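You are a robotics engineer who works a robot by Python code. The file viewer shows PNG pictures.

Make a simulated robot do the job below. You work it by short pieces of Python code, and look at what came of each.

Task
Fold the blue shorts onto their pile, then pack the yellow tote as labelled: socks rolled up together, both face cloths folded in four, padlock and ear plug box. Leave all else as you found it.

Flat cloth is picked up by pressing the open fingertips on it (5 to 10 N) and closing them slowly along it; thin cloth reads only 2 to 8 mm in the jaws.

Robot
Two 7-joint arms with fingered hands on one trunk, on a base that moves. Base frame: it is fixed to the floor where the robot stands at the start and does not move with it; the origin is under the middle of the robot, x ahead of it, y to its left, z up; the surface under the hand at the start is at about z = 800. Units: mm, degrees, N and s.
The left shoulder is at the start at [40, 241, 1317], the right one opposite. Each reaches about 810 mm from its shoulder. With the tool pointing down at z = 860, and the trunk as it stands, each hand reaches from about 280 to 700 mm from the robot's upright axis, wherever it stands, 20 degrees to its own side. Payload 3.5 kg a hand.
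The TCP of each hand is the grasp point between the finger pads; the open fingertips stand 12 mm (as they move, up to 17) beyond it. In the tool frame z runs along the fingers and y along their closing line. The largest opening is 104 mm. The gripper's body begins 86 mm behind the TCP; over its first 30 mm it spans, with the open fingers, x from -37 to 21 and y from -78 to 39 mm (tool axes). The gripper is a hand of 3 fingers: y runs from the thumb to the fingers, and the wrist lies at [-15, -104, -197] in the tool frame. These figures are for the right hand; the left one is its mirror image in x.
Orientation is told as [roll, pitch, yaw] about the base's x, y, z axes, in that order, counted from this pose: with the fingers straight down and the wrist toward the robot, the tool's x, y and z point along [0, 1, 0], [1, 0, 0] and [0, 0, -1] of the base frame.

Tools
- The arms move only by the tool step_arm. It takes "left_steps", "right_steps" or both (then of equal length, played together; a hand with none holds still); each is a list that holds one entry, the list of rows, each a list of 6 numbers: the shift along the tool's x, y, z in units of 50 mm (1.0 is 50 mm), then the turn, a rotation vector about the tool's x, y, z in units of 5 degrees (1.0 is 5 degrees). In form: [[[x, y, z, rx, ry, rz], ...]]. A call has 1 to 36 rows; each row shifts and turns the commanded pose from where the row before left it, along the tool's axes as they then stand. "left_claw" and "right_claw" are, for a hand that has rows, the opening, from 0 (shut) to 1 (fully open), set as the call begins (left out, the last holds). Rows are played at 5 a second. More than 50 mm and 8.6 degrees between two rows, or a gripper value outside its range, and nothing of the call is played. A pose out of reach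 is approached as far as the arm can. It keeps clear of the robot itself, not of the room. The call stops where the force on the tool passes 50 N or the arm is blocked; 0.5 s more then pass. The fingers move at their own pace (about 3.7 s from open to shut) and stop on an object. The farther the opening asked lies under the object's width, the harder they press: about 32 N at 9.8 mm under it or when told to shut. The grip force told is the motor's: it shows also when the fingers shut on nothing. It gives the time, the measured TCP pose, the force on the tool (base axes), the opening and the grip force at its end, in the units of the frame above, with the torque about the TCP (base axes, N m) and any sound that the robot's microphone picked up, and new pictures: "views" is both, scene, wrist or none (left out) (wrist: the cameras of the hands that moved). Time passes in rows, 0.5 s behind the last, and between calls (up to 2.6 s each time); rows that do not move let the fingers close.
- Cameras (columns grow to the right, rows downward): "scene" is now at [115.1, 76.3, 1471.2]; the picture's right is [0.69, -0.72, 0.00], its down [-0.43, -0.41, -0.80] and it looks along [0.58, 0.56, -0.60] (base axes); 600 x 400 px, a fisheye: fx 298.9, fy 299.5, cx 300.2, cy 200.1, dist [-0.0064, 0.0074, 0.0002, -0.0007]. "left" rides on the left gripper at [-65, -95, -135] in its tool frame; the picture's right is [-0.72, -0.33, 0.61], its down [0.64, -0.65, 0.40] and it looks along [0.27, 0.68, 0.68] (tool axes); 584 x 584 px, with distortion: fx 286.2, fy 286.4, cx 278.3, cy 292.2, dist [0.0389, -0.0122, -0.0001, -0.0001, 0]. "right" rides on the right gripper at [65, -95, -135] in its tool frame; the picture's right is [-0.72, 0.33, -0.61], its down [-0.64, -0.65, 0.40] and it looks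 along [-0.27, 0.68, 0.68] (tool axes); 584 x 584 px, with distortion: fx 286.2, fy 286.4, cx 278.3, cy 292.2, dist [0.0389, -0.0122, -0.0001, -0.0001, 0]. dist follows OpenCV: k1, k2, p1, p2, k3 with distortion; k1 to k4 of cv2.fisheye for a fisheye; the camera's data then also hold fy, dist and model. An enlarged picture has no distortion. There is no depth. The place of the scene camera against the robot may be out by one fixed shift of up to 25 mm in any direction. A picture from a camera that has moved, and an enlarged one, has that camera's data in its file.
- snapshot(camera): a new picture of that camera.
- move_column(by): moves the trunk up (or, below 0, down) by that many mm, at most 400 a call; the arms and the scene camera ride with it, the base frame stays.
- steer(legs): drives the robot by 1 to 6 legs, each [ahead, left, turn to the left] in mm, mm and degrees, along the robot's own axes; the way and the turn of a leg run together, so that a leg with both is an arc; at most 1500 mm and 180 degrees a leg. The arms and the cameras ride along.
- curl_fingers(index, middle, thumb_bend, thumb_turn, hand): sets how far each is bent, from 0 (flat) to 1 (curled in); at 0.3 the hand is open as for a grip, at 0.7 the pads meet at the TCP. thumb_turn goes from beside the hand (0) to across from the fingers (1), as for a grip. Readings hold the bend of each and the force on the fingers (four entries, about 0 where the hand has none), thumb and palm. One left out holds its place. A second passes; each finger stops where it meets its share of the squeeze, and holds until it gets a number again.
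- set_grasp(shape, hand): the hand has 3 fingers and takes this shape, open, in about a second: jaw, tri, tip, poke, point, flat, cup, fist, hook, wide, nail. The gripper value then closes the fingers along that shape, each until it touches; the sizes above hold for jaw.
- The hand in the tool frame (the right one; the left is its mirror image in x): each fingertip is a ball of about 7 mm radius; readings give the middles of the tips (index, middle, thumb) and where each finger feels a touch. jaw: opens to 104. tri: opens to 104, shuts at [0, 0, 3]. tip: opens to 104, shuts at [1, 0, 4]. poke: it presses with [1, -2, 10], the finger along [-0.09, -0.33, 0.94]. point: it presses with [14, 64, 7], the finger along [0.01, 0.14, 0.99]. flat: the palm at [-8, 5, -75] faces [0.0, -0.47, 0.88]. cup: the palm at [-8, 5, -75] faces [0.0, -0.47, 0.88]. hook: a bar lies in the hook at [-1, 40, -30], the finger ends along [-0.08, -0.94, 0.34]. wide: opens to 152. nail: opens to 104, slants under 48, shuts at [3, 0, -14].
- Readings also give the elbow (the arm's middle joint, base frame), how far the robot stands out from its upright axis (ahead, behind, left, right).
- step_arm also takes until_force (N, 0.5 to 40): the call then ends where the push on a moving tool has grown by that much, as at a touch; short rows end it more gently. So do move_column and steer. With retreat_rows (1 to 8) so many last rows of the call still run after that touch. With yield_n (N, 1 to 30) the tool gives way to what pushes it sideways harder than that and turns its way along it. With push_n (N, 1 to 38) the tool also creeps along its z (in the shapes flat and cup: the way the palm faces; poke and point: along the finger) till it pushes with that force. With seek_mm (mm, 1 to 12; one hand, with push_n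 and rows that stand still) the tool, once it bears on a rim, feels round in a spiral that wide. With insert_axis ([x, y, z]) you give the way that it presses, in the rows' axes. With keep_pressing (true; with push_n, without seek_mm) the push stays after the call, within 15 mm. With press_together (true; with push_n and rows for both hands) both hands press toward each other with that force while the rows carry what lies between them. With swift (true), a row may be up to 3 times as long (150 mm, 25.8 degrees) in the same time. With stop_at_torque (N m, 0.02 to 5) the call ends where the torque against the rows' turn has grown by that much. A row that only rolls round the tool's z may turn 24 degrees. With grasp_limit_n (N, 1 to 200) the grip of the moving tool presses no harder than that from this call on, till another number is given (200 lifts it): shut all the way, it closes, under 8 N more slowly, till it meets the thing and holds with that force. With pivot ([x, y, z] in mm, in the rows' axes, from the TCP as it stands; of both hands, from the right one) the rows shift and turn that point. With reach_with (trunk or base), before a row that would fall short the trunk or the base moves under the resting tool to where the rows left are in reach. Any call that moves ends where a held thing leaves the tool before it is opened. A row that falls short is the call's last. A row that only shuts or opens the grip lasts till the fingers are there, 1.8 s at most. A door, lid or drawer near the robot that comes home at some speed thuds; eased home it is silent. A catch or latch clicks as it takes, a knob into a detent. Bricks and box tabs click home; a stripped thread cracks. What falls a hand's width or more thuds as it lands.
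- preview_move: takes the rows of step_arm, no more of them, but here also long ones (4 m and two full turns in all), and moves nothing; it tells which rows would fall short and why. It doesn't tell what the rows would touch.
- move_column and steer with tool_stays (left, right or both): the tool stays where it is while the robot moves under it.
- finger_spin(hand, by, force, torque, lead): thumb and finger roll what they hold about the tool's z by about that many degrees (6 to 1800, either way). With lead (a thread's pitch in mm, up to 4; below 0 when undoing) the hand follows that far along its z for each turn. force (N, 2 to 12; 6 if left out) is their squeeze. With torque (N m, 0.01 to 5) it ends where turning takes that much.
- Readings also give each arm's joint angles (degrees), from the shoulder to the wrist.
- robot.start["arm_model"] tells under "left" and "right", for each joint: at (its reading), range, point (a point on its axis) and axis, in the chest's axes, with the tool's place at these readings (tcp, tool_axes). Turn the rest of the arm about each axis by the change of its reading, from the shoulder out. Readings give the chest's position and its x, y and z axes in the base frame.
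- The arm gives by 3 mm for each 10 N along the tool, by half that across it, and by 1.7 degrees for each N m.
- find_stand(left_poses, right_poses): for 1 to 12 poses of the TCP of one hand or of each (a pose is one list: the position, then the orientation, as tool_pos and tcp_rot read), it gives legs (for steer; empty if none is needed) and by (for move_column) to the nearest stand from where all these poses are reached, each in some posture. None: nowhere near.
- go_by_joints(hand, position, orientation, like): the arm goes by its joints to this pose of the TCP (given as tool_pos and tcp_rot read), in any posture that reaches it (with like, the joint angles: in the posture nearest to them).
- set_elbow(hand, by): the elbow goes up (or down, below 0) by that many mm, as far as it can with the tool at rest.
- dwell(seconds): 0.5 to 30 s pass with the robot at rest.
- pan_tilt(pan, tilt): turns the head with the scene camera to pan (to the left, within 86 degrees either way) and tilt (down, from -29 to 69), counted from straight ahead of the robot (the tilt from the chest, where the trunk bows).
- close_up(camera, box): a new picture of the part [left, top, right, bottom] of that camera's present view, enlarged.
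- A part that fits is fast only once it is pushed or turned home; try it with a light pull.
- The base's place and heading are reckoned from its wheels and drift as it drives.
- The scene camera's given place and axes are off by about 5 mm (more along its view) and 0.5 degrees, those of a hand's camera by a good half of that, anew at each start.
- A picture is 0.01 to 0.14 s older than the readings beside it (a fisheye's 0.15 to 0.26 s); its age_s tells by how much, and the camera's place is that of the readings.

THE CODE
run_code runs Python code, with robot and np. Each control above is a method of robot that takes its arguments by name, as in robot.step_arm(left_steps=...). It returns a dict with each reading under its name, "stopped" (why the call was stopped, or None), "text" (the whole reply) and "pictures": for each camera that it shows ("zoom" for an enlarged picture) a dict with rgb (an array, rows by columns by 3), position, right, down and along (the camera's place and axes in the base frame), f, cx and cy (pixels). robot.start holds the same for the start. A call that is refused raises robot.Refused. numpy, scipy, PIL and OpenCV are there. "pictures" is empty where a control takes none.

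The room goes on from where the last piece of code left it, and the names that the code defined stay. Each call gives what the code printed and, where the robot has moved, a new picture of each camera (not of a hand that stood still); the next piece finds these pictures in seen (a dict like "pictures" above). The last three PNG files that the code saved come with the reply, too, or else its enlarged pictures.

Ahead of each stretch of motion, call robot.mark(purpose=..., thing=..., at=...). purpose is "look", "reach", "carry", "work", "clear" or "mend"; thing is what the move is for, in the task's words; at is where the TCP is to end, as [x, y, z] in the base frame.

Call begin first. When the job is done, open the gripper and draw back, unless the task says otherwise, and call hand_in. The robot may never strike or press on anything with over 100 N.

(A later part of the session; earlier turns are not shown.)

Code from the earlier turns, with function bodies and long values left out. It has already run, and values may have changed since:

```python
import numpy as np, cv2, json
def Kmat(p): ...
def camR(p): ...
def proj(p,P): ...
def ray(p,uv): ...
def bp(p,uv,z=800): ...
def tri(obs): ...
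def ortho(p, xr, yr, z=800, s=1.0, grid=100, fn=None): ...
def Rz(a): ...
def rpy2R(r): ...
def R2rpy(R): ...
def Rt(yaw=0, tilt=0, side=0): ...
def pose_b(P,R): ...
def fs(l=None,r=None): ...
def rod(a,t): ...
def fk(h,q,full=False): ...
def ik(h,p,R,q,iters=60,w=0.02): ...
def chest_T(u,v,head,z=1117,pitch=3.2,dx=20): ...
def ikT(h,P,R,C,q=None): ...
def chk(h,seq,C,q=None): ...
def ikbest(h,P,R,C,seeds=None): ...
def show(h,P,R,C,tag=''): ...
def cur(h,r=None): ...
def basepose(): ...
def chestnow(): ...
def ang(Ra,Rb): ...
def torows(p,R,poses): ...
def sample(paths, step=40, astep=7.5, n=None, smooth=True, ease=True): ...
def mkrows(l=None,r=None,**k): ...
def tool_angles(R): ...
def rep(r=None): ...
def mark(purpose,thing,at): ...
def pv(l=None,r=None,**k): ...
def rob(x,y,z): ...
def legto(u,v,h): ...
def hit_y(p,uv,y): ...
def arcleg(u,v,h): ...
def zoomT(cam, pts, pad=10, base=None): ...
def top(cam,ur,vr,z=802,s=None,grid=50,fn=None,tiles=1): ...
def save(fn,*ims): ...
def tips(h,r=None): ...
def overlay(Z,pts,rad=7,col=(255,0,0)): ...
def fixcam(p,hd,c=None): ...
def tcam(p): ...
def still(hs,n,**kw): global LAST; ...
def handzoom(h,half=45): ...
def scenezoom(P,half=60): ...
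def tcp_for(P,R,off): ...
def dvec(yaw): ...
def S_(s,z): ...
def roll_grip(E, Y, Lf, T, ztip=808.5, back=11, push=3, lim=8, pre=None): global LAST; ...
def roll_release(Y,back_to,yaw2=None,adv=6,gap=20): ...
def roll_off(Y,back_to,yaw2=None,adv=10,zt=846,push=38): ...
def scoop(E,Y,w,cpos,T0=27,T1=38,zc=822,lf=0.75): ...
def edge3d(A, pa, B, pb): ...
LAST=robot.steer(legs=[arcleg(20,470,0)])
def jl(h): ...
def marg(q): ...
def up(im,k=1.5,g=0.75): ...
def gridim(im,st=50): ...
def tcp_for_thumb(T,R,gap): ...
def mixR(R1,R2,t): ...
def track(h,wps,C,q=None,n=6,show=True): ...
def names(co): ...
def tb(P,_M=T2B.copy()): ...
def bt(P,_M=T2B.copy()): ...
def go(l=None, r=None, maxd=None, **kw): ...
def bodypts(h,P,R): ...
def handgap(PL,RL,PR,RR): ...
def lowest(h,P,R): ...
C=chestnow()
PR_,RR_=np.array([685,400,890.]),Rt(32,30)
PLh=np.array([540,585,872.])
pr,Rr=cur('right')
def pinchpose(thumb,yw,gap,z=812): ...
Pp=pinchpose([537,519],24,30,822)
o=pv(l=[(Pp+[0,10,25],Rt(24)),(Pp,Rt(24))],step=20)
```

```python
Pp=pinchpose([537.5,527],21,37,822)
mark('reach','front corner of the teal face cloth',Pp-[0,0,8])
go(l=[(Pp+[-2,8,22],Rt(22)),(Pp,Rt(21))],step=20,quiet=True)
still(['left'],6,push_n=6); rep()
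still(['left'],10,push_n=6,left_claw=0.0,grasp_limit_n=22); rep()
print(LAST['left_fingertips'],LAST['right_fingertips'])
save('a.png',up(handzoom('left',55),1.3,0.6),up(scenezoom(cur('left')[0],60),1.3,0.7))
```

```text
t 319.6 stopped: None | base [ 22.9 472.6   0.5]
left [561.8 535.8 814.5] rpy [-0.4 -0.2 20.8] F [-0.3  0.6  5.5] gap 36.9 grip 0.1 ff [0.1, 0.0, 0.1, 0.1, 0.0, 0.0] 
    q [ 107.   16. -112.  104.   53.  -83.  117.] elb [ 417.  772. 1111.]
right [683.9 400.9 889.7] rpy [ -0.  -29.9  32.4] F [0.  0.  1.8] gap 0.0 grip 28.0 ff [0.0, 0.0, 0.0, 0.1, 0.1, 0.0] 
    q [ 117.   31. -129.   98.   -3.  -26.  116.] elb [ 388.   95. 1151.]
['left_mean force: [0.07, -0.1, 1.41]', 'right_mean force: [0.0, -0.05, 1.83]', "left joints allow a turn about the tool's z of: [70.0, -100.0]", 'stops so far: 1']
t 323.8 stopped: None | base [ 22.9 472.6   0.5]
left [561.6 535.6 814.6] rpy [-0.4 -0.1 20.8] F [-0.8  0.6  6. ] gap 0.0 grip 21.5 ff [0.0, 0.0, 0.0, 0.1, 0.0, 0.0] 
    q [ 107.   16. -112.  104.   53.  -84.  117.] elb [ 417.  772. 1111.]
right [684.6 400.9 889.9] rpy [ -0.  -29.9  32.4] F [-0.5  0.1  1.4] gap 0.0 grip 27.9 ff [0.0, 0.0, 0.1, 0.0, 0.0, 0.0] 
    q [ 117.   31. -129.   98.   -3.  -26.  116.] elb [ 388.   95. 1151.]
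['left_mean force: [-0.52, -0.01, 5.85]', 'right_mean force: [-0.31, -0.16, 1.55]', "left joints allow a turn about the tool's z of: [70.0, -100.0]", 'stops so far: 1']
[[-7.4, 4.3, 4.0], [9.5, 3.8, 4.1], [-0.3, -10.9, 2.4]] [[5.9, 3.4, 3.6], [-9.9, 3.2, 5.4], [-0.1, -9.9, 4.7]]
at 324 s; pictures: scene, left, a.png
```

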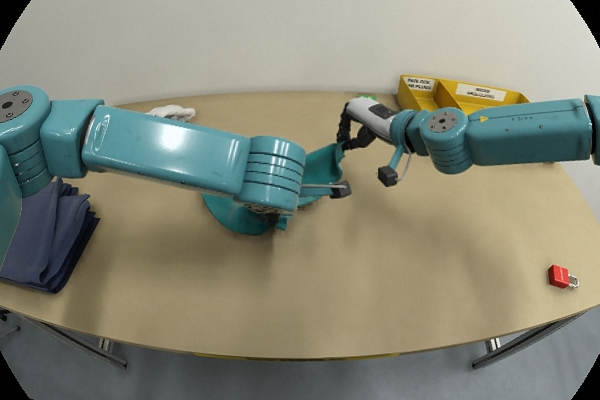

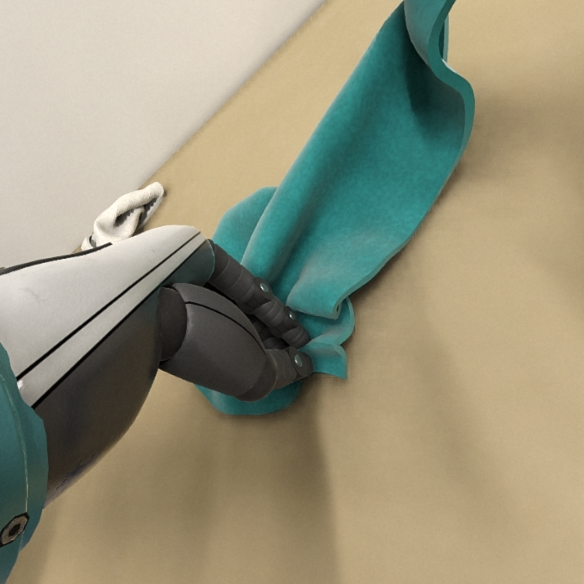

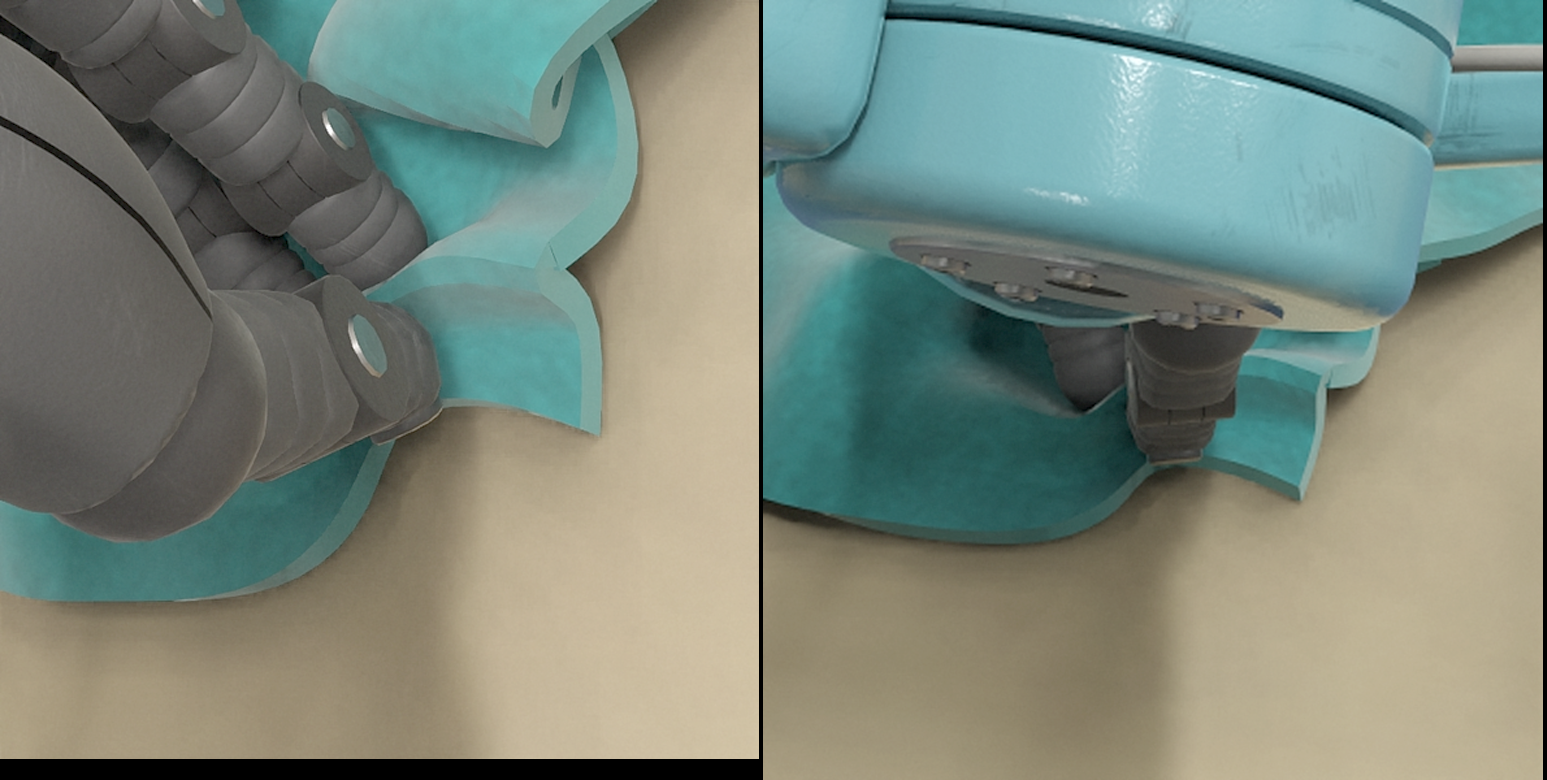

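```python
Lp=[([556,560,900],Rt(5,0)),([535,585,1010],Rt(-25,6)),([505,591,1105],Rt(-45,10))]
Rp=[([630,385,935],Rt(27,28)),([560,360,1020],Rt(22,24)),([505,353,1105],Rt(18,22))]
print([round(np.linalg.norm(np.array(a[0])-np.array(b[0]))) for a,b in zip(Lp,Rp)],[round(handgap(*a,*b)) for a,b in zip(Lp,Rp)])
o=pv(l=Lp,r=Rp,step=24,astep=5)
if 'short' not in o['text']:
    mark('work','teal face cloth: spread it',Lp[-1][0])
    go(l=Lp,r=Rp,step=24,astep=5,hold=1)
    print(LAST['left_fingertips'],LAST['right_fingertips'])
    save('a.png',up(zoomT('scene',[[505,320,1120],[505,620,1120],[505,320,820],[505,620,820]],pad=5)['rgb'],1.3,0.7))
```

```text
[193, 227, 238] [54, 147, 183]
17 rows: every row is in reach
left fingertips at the last pose, as now bent (base frame): [[239.0, 732.0, 1099.0], [246.0, 748.0, 1099.0], [228.0, 744.0, 1098.0]]
right fingertips at the last pose, as now bent (base frame): [[328.0, 529.0, 1102.0], [339.0, 517.0, 1101.0], [323.0, 517.0, 1097.0]]
t 327.7 stopped: None | base [ 23.  472.6   0.5]
left [ 505.5  590.5 1102.6] rpy [ -0.3  -9.8 -45. ] F [-0.3 -1.8 -0.4] gap 0.0 grip 21.7 ff [0.1, 0.1, 0.0, 0.1, 0.0, 0.1] 
    q [134.  53. -90. 118. 100. -60.  26.] elb [ 295.  937. 1205.]
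right [ 505.4  353.3 1105.2] rpy [  0.3 -22.   17.8] F [0.2 0.9 0.1] gap 0.0 grip 27.7 ff [0.1, 0.1, 0.1, 0.0, 0.0, 0.1] 
    q [ 152.   51. -107.  135.   69.  -62.   78.] elb [ 270.   17. 1255.]
["left joints allow a turn about the tool's z of: [170.0, -180.0]", "right joints allow a turn about the tool's z of: [140.0, -230.0]", 'stops so far: 1']
[[-7.3, 5.2, 3.7], [10.6, 2.8, 3.9], [-1.5, -9.3, 4.0]] [[5.9, 3.4, 3.6], [-10.1, 3.4, 5.4], [-0.1, -9.9, 4.7]]
at 328 s; pictures: scene, right, left, a.png
```

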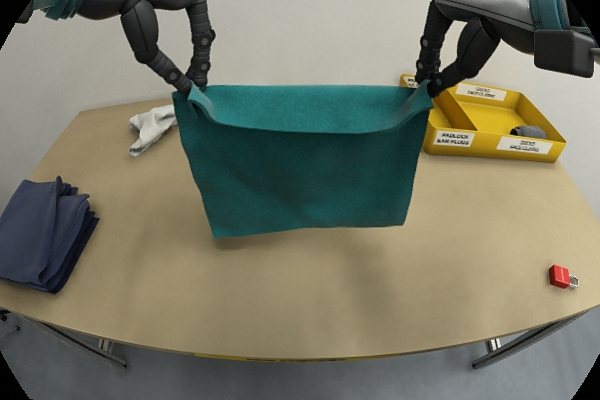

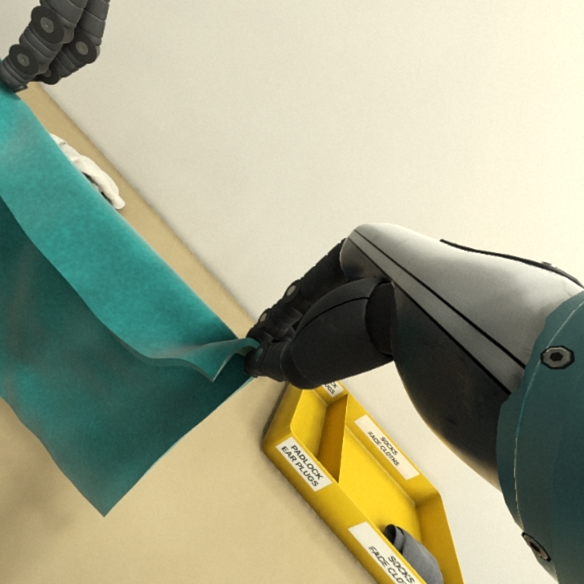

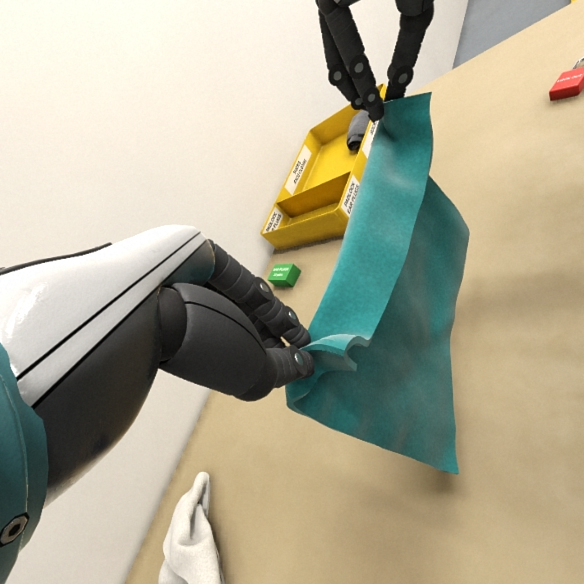

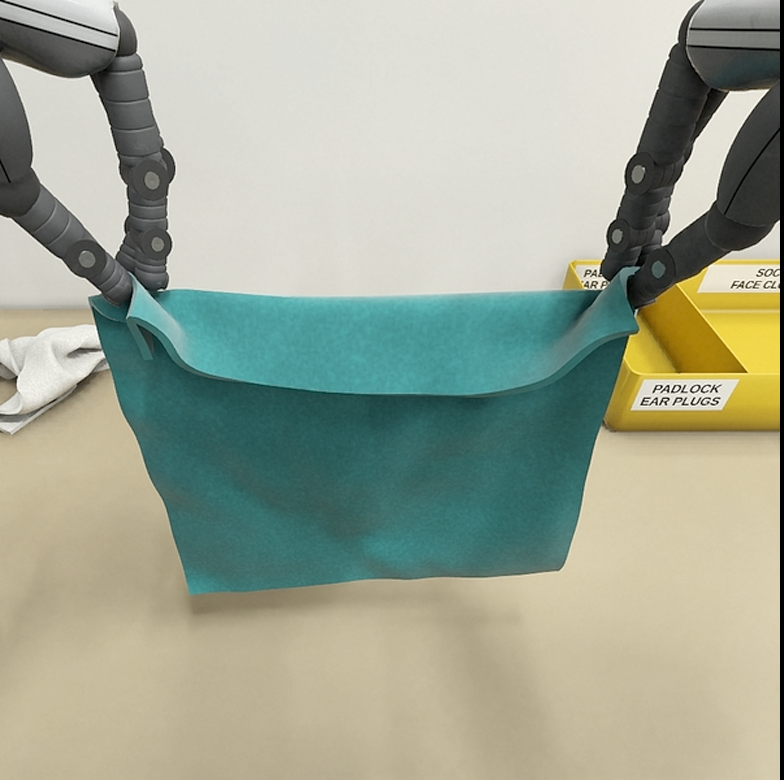

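```python
S=tcam(seen['scene']); Lc=tcam(seen['left']); Rc_=tcam(seen['right'])
Cl,_=tri([(S,(213.5,238)),(Lc,(459,473))]); print('left bottom',Cl,_)
Cr,_=tri([(S,(404.5,225)),(Lc,(469,232)),(Rc_,(105,516))]); print('right bottom',Cr,_)
print('A',tri([(S,(434,107)),(Lc,(431,93)),(Rc_,(213,382))]))
print(np.linalg.norm(Cl-Cr))
```

```text
left bottom [478.7 609.9 868.3] [0.6, 0.6]
right bottom [492.3 332.4 888.4] [2.9, 0.5, 3.3]
A (array([ 463.6,  362.5, 1094.8]), [3.0, 2.4, 1.4])
278.5966245980329
at 328 s; pictures: none, as the robot has not moved
```

```python
Lp=[([490,593,1062],Rt(-48,10)),([520,594,1026],Rt(-50,10)),([585,594,968],Rt(-52,10)),([655,594,908],Rt(-55,10))]
Rp=[([488,350,1046],Rt(18,22)),([518,349,1009],Rt(19,23)),([583,349,951],Rt(20,24)),([653,349,891],Rt(22,25))]
o=pv(l=Lp,r=Rp,step=18,astep=5)
if 'short' not in o['text']:
    mark('work','teal face cloth: first fold',Lp[-1][0])
    go(l=Lp,r=Rp,step=18,astep=5)
    print(LAST['left_fingertips'],LAST['right_fingertips'])
    save('a.png',top('scene',(440,760),(290,660),z=805,s=2.6,grid=25))
```

```text
19 rows: right hand would fall short: row 5 (row 5: joint 4 at its end (1 is at the shoulder); short by 8.0 mm and 0.0 degrees; another posture of the arm reaches the last pose; with reach_with the robot looks for a place from which the rows are in reach)
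left fingertips at the last pose, as now bent (base frame): [[375.0, 794.0, 905.0], [383.0, 809.0, 905.0], [366.0, 807.0, 904.0]]
right fingertips at the last pose, as now bent (base frame): [[466.0, 581.0, 888.0], [478.0, 571.0, 888.0], [462.0, 569.0, 883.0]]
at 330 s; pictures: scene
```

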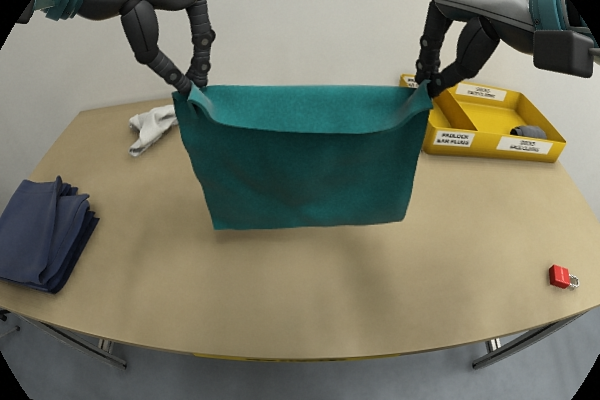

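```python
Lp=[(np.array(P)+[22,0,0],R_) for P,R_ in Lp]; Rp=[(np.array(P)+[22,0,0],R_) for P,R_ in Rp]
o=pv(l=Lp,r=Rp,step=18,astep=5)
if 'short' not in o['text']:
    mark('work','teal face cloth: first fold',Lp[-1][0])
    go(l=Lp,r=Rp,step=18,astep=5)
    print(LAST['left_fingertips'],LAST['right_fingertips'])
    save('a.png',top('scene',(440,760),(290,660),z=805,s=2.6,grid=25))
```

```text
19 rows: every row is in reach
left fingertips at the last pose, as now bent (base frame): [[395.0, 802.0, 905.0], [403.0, 817.0, 905.0], [386.0, 815.0, 904.0]]
right fingertips at the last pose, as now bent (base frame): [[486.0, 590.0, 888.0], [498.0, 579.0, 888.0], [482.0, 577.0, 883.0]]
t 334.7 stopped: None | base [ 22.9 472.6   0.5]
left [676.4 593.7 907.9] rpy [  0.1  -9.7 -55.2] F [-0.4 -2.4 -0.5] gap 0.0 grip 22.0 ff [0.0, 0.0, 0.0, 0.0, 0.0, 0.1] 
    q [102.  36. -92.  77. 106. -43. -23.] elb [ 379.  870. 1097.]
right [673.8 348.2 889.6] rpy [ -0.3 -24.4  22.3] F [-0.6  2.4  1.7] gap 0.0 grip 27.8 ff [0.0, 0.1, 0.0, 0.0, 0.0, 0.1] 
    q [ 113.   41. -117.  104.   21.  -36.   88.] elb [ 367.   54. 1128.]
["left joints allow a turn about the tool's z of: [50.0, -10.0]", "right joints allow a turn about the tool's z of: [150.0, -360.0]", 'stops so far: 1']
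[[-7.3, 5.2, 3.7], [10.6, 2.8, 3.9], [-1.5, -9.3, 4.0]] [[5.9, 3.4, 3.6], [-10.1, 3.4, 5.4], [0.2, -10.6, 4.0]]
at 335 s; pictures: scene, right, left, a.png
```

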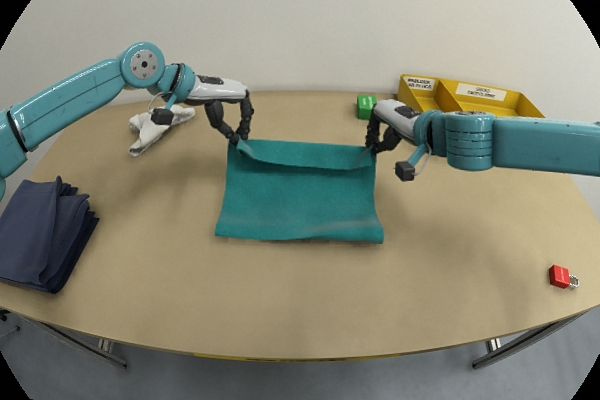

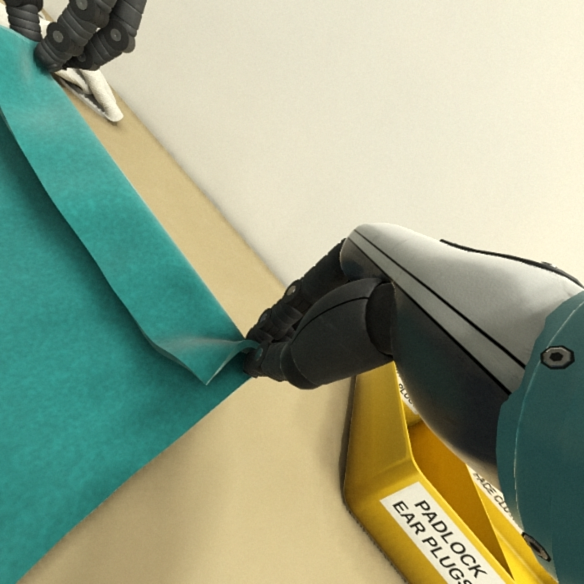

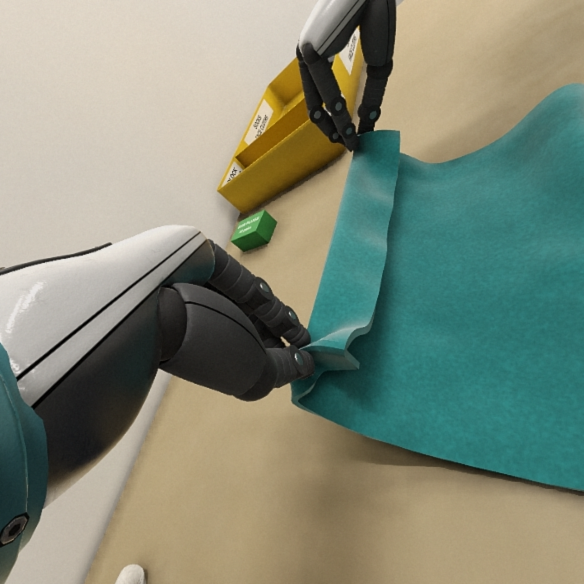

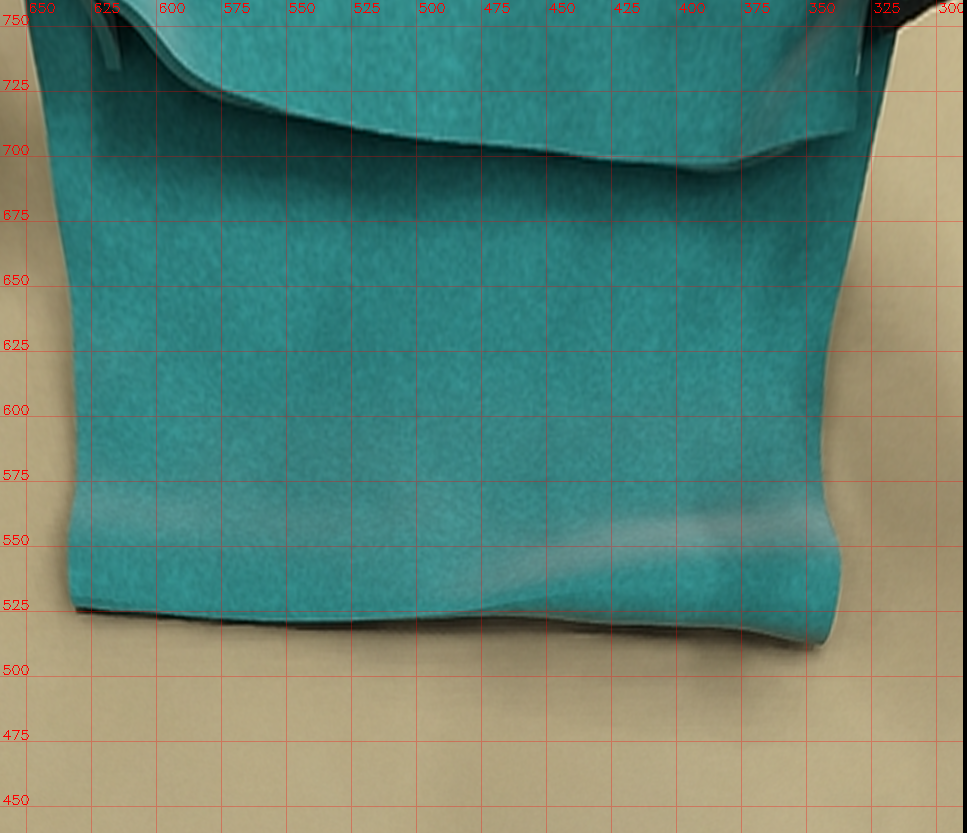

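```python
Z1=zoomT('scene',[[500,590,800],[570,650,830],[500,650,800]],pad=0); Z2=zoomT('scene',[[490,320,800],[570,400,830],[490,400,800]],pad=0)
Z3=zoomT('left',[[510,340,800],[600,340,830],[520,420,800]],pad=10)
save('a.png',up(Z1['rgb'],1,0.6),up(Z2['rgb'],1,0.6),up(Z3['rgb'],1,0.6))
```

```text
at 338 s; pictures: a.png
```

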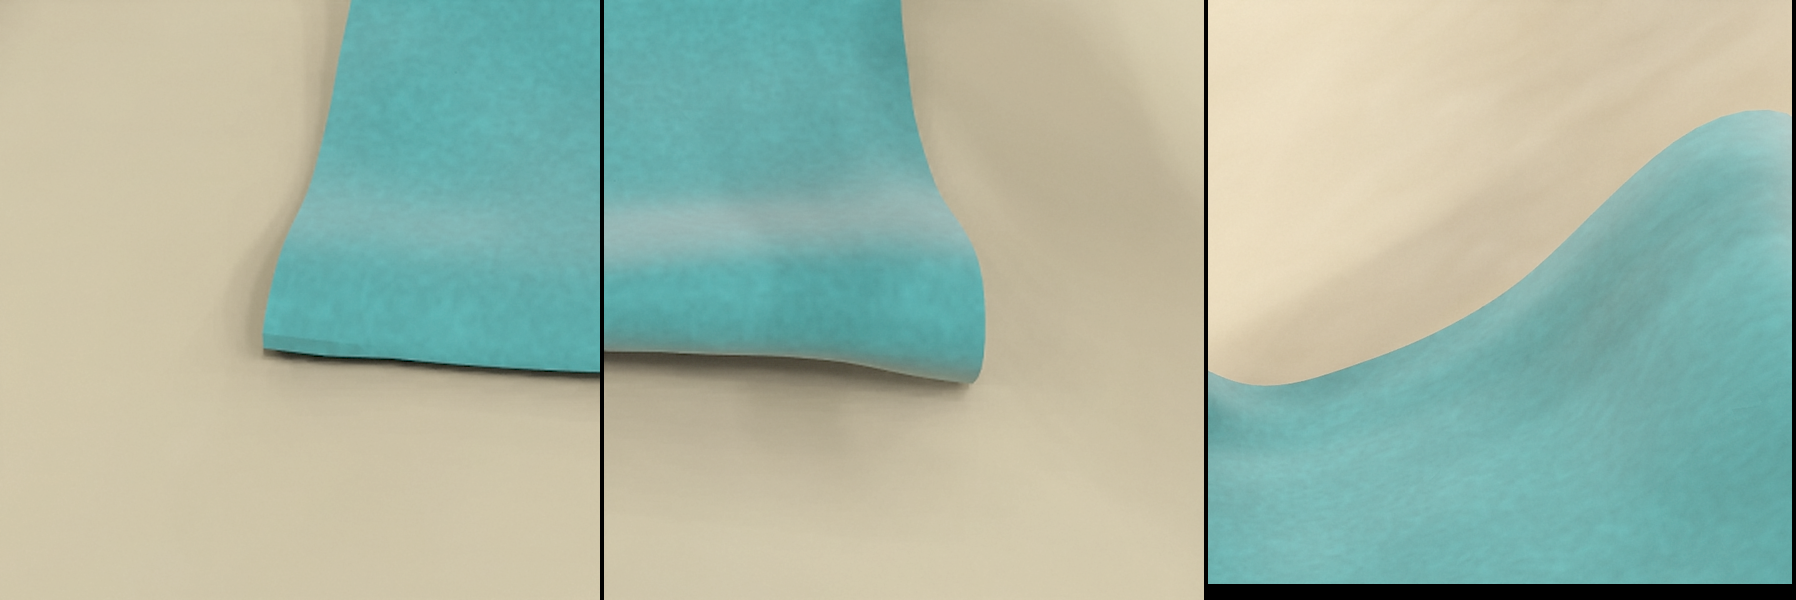

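```python
Lp=[([724,594,903],Rt(-55,12))]; Rp=[([724,348,886],Rt(20,25))]
o=pv(l=Lp,r=Rp,step=16,astep=5)
if 'short' not in o['text']:
    mark('work','teal face cloth: first fold',Lp[-1][0])
    go(l=Lp,r=Rp,step=16,astep=5)
    save('a.png',top('scene',(470,790),(290,660),z=805,s=2.6,grid=25))
```

```text
4 rows: every row is in reach
left fingertips at the last pose, as now bent (base frame): [[439.0, 821.0, 901.0], [447.0, 836.0, 901.0], [430.0, 834.0, 899.0]]
right fingertips at the last pose, as now bent (base frame): [[533.0, 609.0, 885.0], [545.0, 598.0, 884.0], [528.0, 596.0, 879.0]]
t 342.2 stopped: None | base [ 22.9 472.6   0.5]
left [725.3 594.2 903.5] rpy [  0.  -12.  -55.1] F [-0.7 -2.9 -0.9] gap 0.0 grip 22.1 ff [0.0, 0.0, 0.1, 0.0, 0.0, 0.0] 
    q [ 98.  28. -87.  58. 113. -46. -37.] elb [ 398.  831. 1082.]
right [724.2 347.4 886.4] rpy [ -0.  -25.3  19.9] F [0.2 2.6 2. ] gap 0.0 grip 27.1 ff [0.0, 0.0, 0.0, 0.1, 0.0, 0.0] 
    q [ 111.   34. -118.   91.   23.  -30.   89.] elb [ 385.   83. 1126.]
["left joints allow a turn about the tool's z of: [20.0, -20.0]", "right joints allow a turn about the tool's z of: [130.0, -90.0]", 'stops so far: 1']
at 343 s; pictures: scene, right, left, a.png
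```

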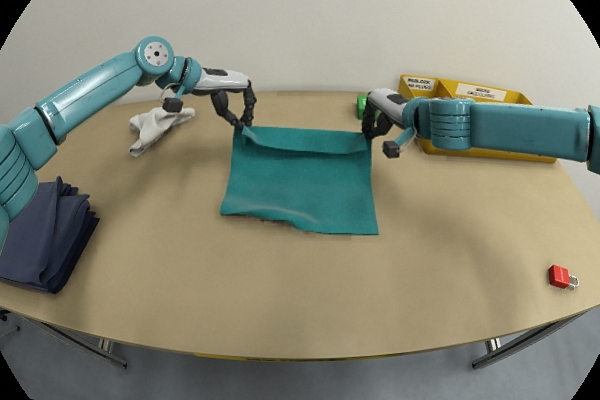

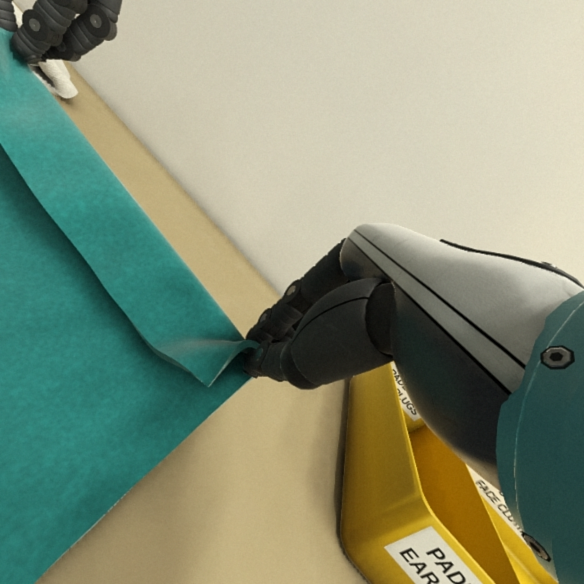

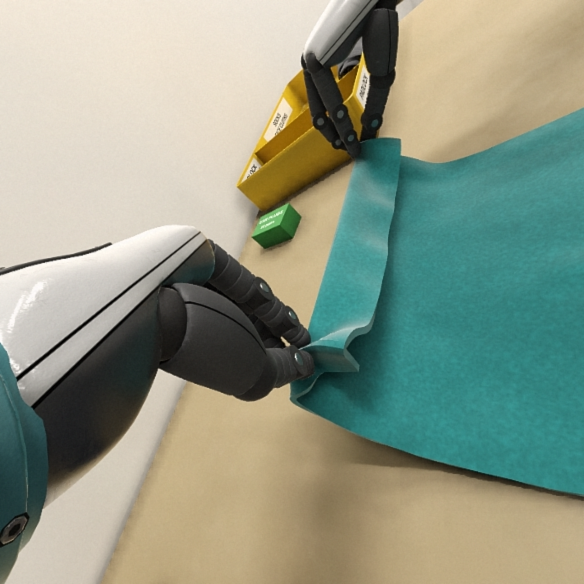

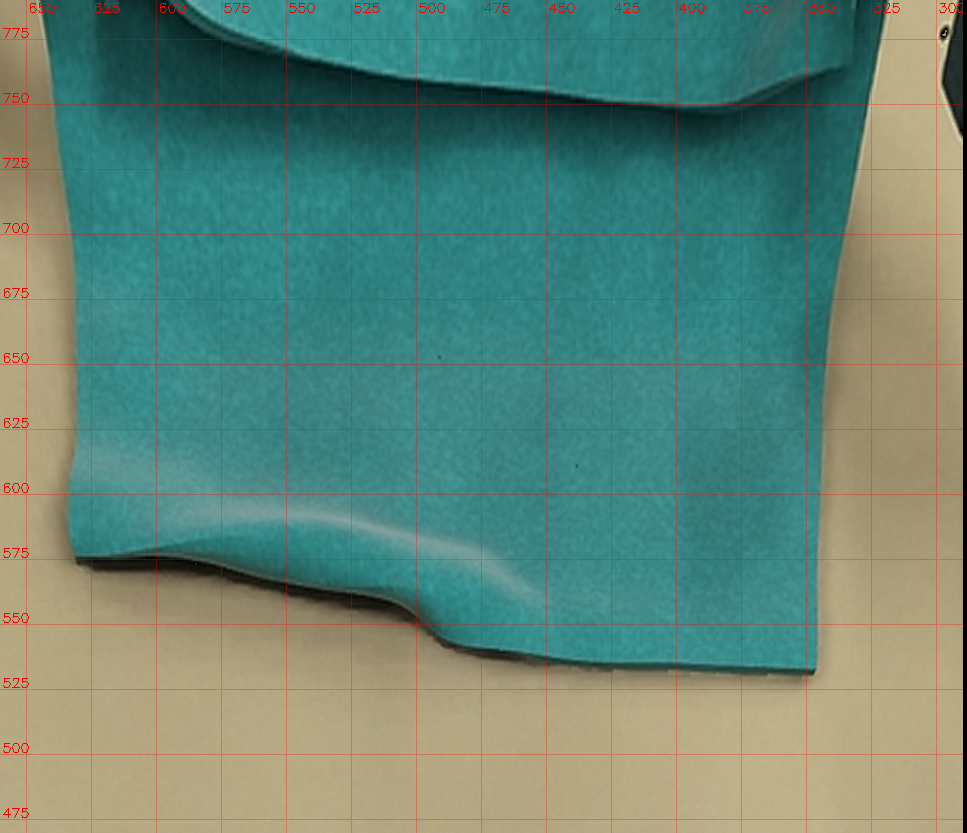

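```python
Z1=zoomT('scene',[[550,590,800],[620,650,830],[550,650,800]],pad=0); Z2=zoomT('scene',[[520,440,800],[610,560,830],[520,560,800]],pad=0)
save('a.png',up(Z1['rgb'],1.4,0.5),up(Z2['rgb'],1.4,0.5))
```

```text
at 345 s; pictures: a.png
```

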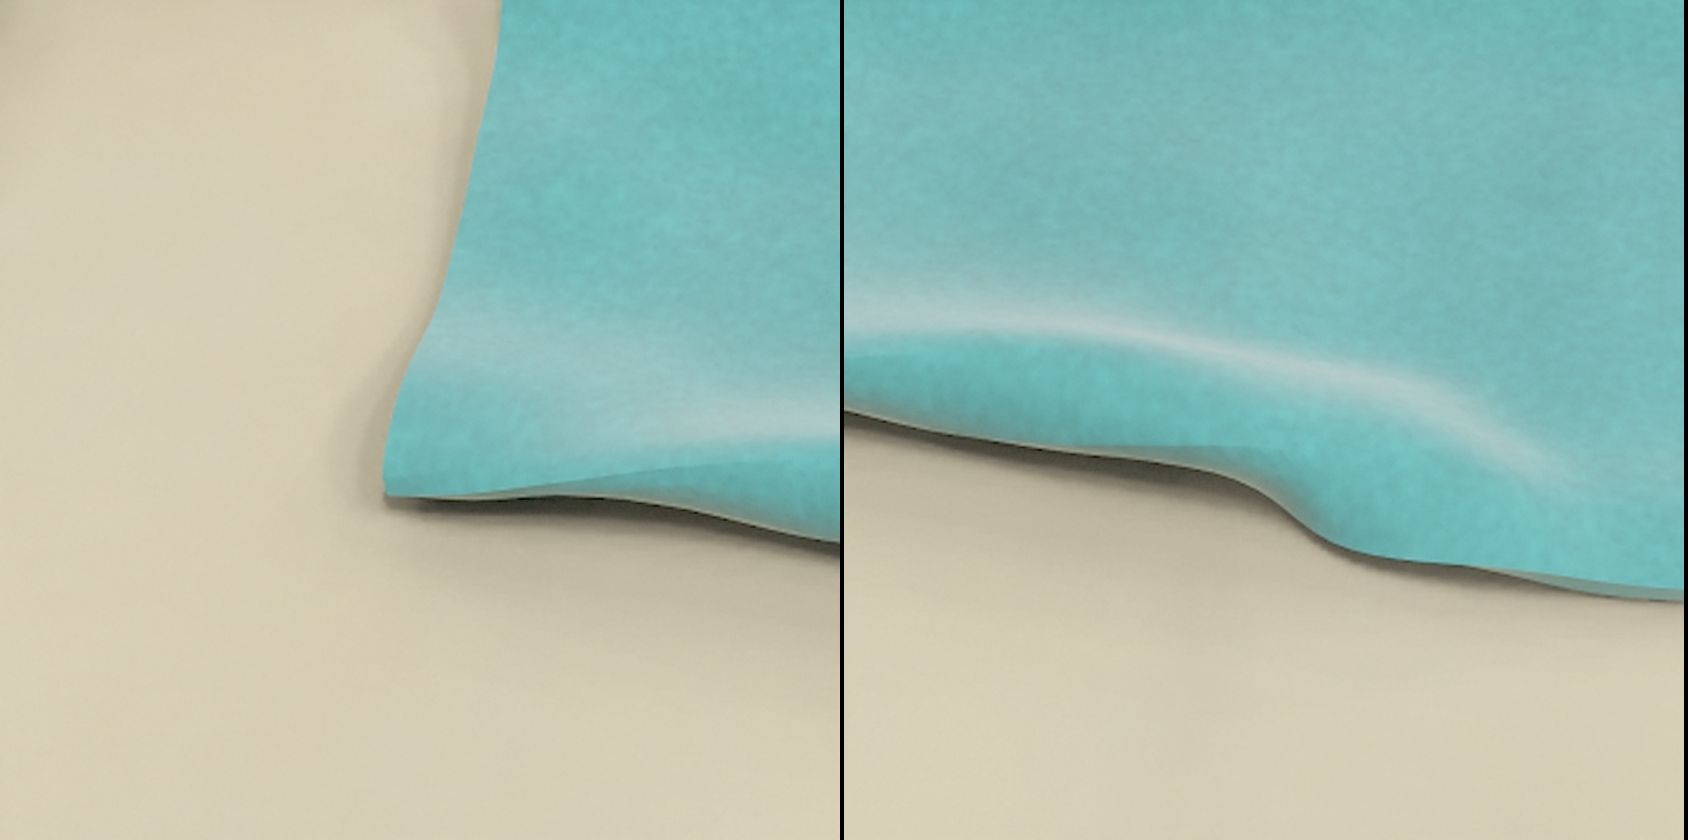

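```python
Lp=[([660,594,965],Rt(-53,11)),([575,594,1030],Rt(-50,10)),([535,594,1052],Rt(-48,10))]
Rp=[([658,348,948],Rt(20,24)),([573,348,1012],Rt(19,23)),([533,348,1034],Rt(18,22))]
o=pv(l=Lp,r=Rp,step=22,astep=5)
if 'short' not in o['text']:
    mark('mend','teal face cloth: tucked edge',Lp[-1][0])
    go(l=Lp,r=Rp,step=22,astep=5,hold=2)
    print(LAST['left_fingertips'],LAST['right_fingertips'])
    save('a.png',up(zoomT('scene',[[525,320,1060],[525,640,1060],[505,320,800],[505,640,800]],pad=5)['rgb'],1.3,0.7))
```

```text
13 rows: every row is in reach
left fingertips at the last pose, as now bent (base frame): [[264.0, 746.0, 1049.0], [270.0, 763.0, 1048.0], [253.0, 758.0, 1047.0]]
right fingertips at the last pose, as now bent (base frame): [[356.0, 535.0, 1032.0], [368.0, 524.0, 1031.0], [350.0, 522.0, 1027.0]]
t 351.4 stopped: None | base [ 23.  472.6   0.5]
left [ 534.5  593.7 1051.6] rpy [ -0.1 -10.3 -48. ] F [-0.1 -3.1 -0.4] gap 0.0 grip 22.1 ff [0.0, 0.0, 0.0, 0.0, 0.0, 0.1] 
    q [128.  54. -95. 116.  96. -52.  19.] elb [ 304.  938. 1183.]
right [ 532.9  348.1 1034.6] rpy [  0. -22.  18.] F [0.3 2.3 0.7] gap 0.0 grip 27.8 ff [0.1, 0.0, 0.1, 0.0, 0.0, 0.0] 
    q [ 143.   50. -116.  136.   51.  -58.   86.] elb [ 294.   18. 1229.]
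['left_mean force: [0.9, -2.92, -0.68]', 'right_mean force: [-0.8, 2.06, 0.77]', "left joints allow a turn about the tool's z of: [170.0, -180.0]", "right joints allow a turn about the tool's z of: [140.0, -30.0]", 'stops so far: 1']
[[-7.3, 5.2, 3.7], [10.3, 3.6, 4.2], [-1.5, -9.3, 4.0]] [[5.9, 3.4, 3.6], [-10.1, 3.4, 5.4], [0.2, -10.6, 4.0]]
at 352 s; pictures: scene, right, left, a.png
```

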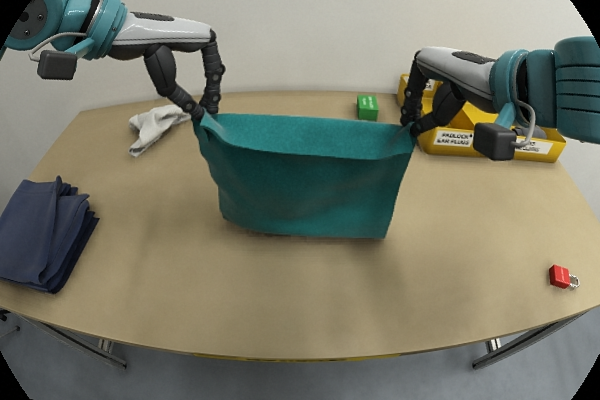

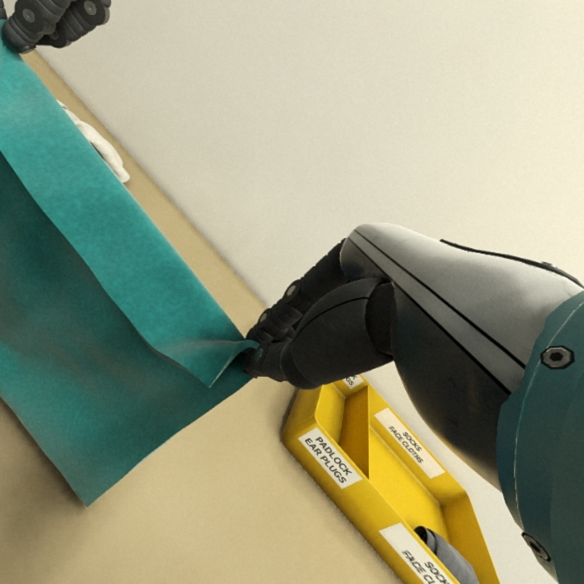

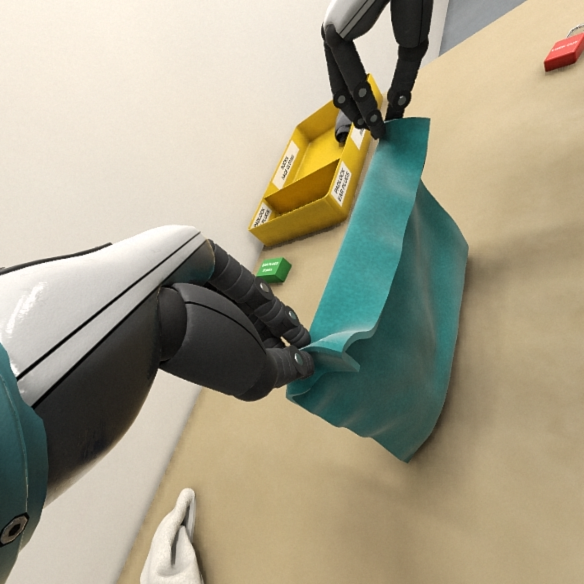

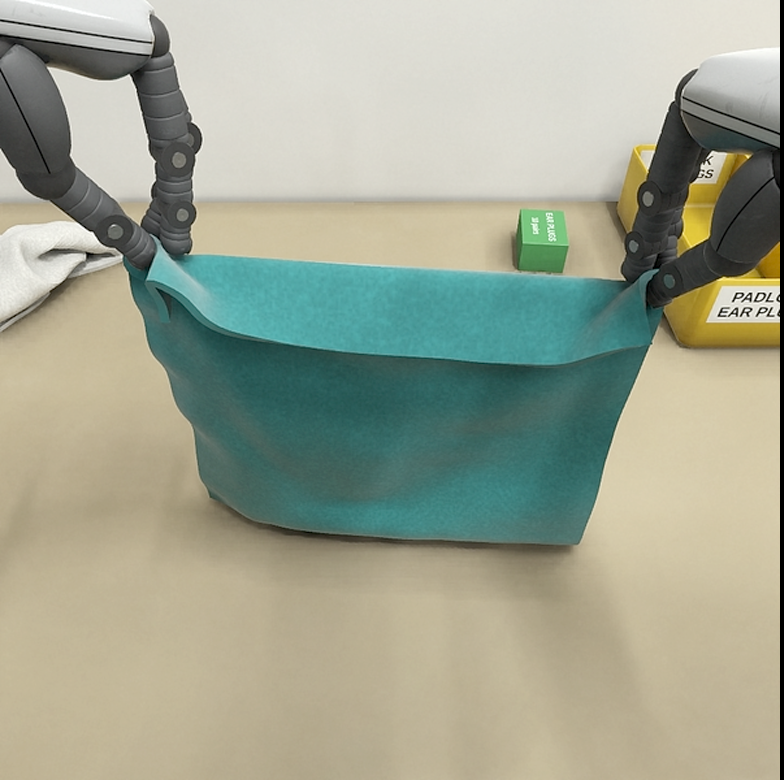

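```python
Zs=zoomT('scene',[[500,330,800],[500,640,800],[580,640,880],[580,330,880]],pad=0)
Zl=zoomT('left',[[500,330,800],[500,640,800],[600,640,860],[580,330,880]],pad=5)
Zr=zoomT('right',[[500,330,800],[560,400,800],[540,330,880]],pad=10)
save('a.png',gridim(up(Zs['rgb'],1,0.6)),gridim(up(Zl['rgb'],1,0.6)),gridim(up(Zr['rgb'],1,0.6)))
```

```text
at 354 s; pictures: a.png
```

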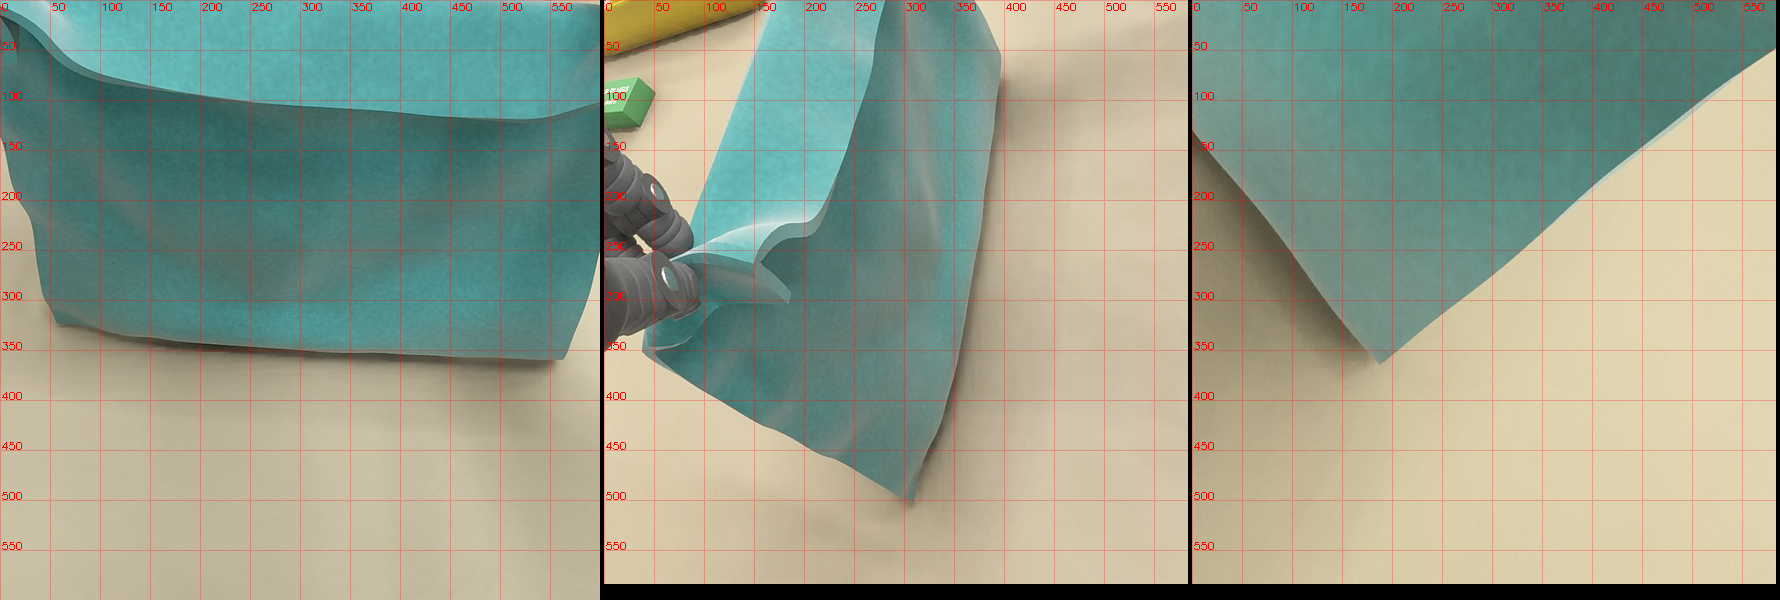

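```python
print(tri([(Zs,(57,325)),(Zl,(309,507))]),tri([(Zs,(564,360)),(Zl,(397,55)),(Zr,(188,363))]))
for px in [(100,333),(200,345),(300,351),(450,356)]: print(px,bp(Zs,px,805))
print(bp(Zs,(60,330),800),bp(Zs,(300,358),800),bp(Zs,(555,366),800))
Zs2=zoomT('scene',[[500,330,800],[500,640,800],[580,640,880],[580,330,880]],pad=0)
print(np.abs(Zs2['rgb'].astype(int)-Zs['rgb']).mean())
save('a.png',up(Zs2['rgb'],1.3,0.6))
```

```text
(array([545.3, 627.5, 804. ]), [0.8, 0.8]) (array([514.3, 343.1, 820.6]), [1.8, 0.7, 2.4])
(100, 333) [[539.8 600.7 805. ]]
(200, 345) [[531.8 542.3 805. ]]
(300, 351) [[528.1 485.2 805. ]]
(450, 356) [[525.4 400.7 805. ]]
[[545.4 626.  800. ]] [[526.8 485.3 800. ]] [[522.4 341.3 800. ]]
1.061862037037037
at 354 s; pictures: a.png
```

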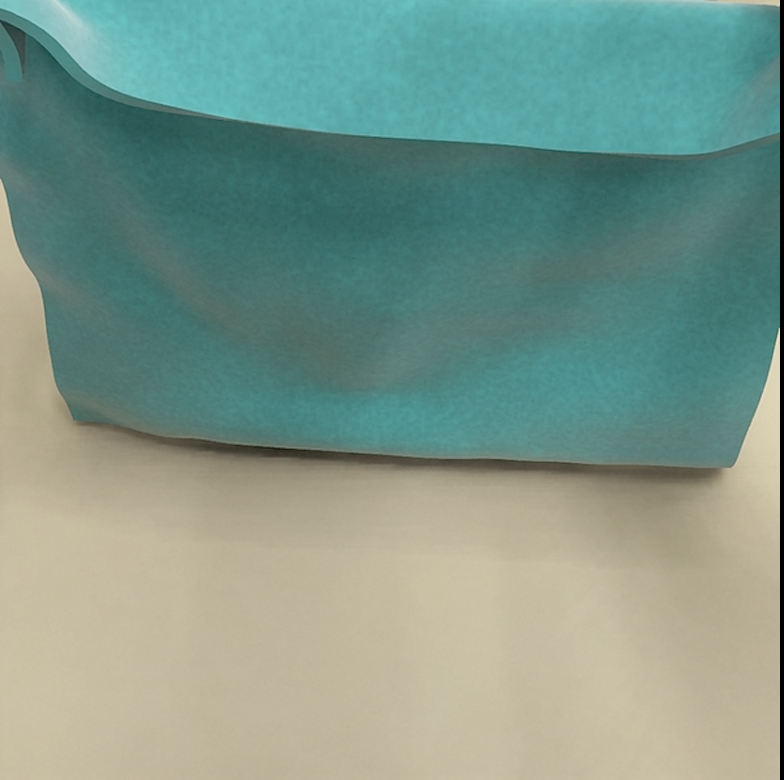

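```python
prof=[(545,1068),(585,1056),(625,1030)]
Lp=[([u_,594,z_],Rt(-50,10)) for u_,z_ in prof]
Rp=[([u_-1,348,z_-17],Rt(18,22)) for u_,z_ in prof]
mark('work','teal face cloth: first fold',[730,594,908])
go(l=Lp,r=Rp,step=13,astep=5)
save('a.png',up(zoomT('scene',[[600,320,960],[600,640,960],[505,320,800],[505,640,800]],pad=5)['rgb'],1.3,0.6))
```

```text
t 356.5 stopped: None | base [ 22.9 472.6   0.5]
left [ 624.5  594.2 1030.6] rpy [ -0.  -10.  -49.8] F [-1.3 -2.7 -0.4] gap 0.0 grip 22.3 ff [0.0, 0.0, 0.0, 0.0, 0.0, 0.0] 
    q [119.  44. -93.  93. 102. -50.   0.] elb [ 349.  901. 1166.]
right [ 624.4  347.9 1013.6] rpy [  0.1 -22.   18. ] F [-0.   2.5  1.3] gap 0.0 grip 28.7 ff [0.0, 0.0, 0.0, 0.0, 0.0, 0.1] 
    q [ 136.   43. -119.  117.   48.  -46.   80.] elb [ 330.   44. 1218.]
["left joints allow a turn about the tool's z of: [80.0, -170.0]", "right joints allow a turn about the tool's z of: [130.0, -30.0]", 'stops so far: 1']
at 357 s; pictures: scene, right, left, a.png
```

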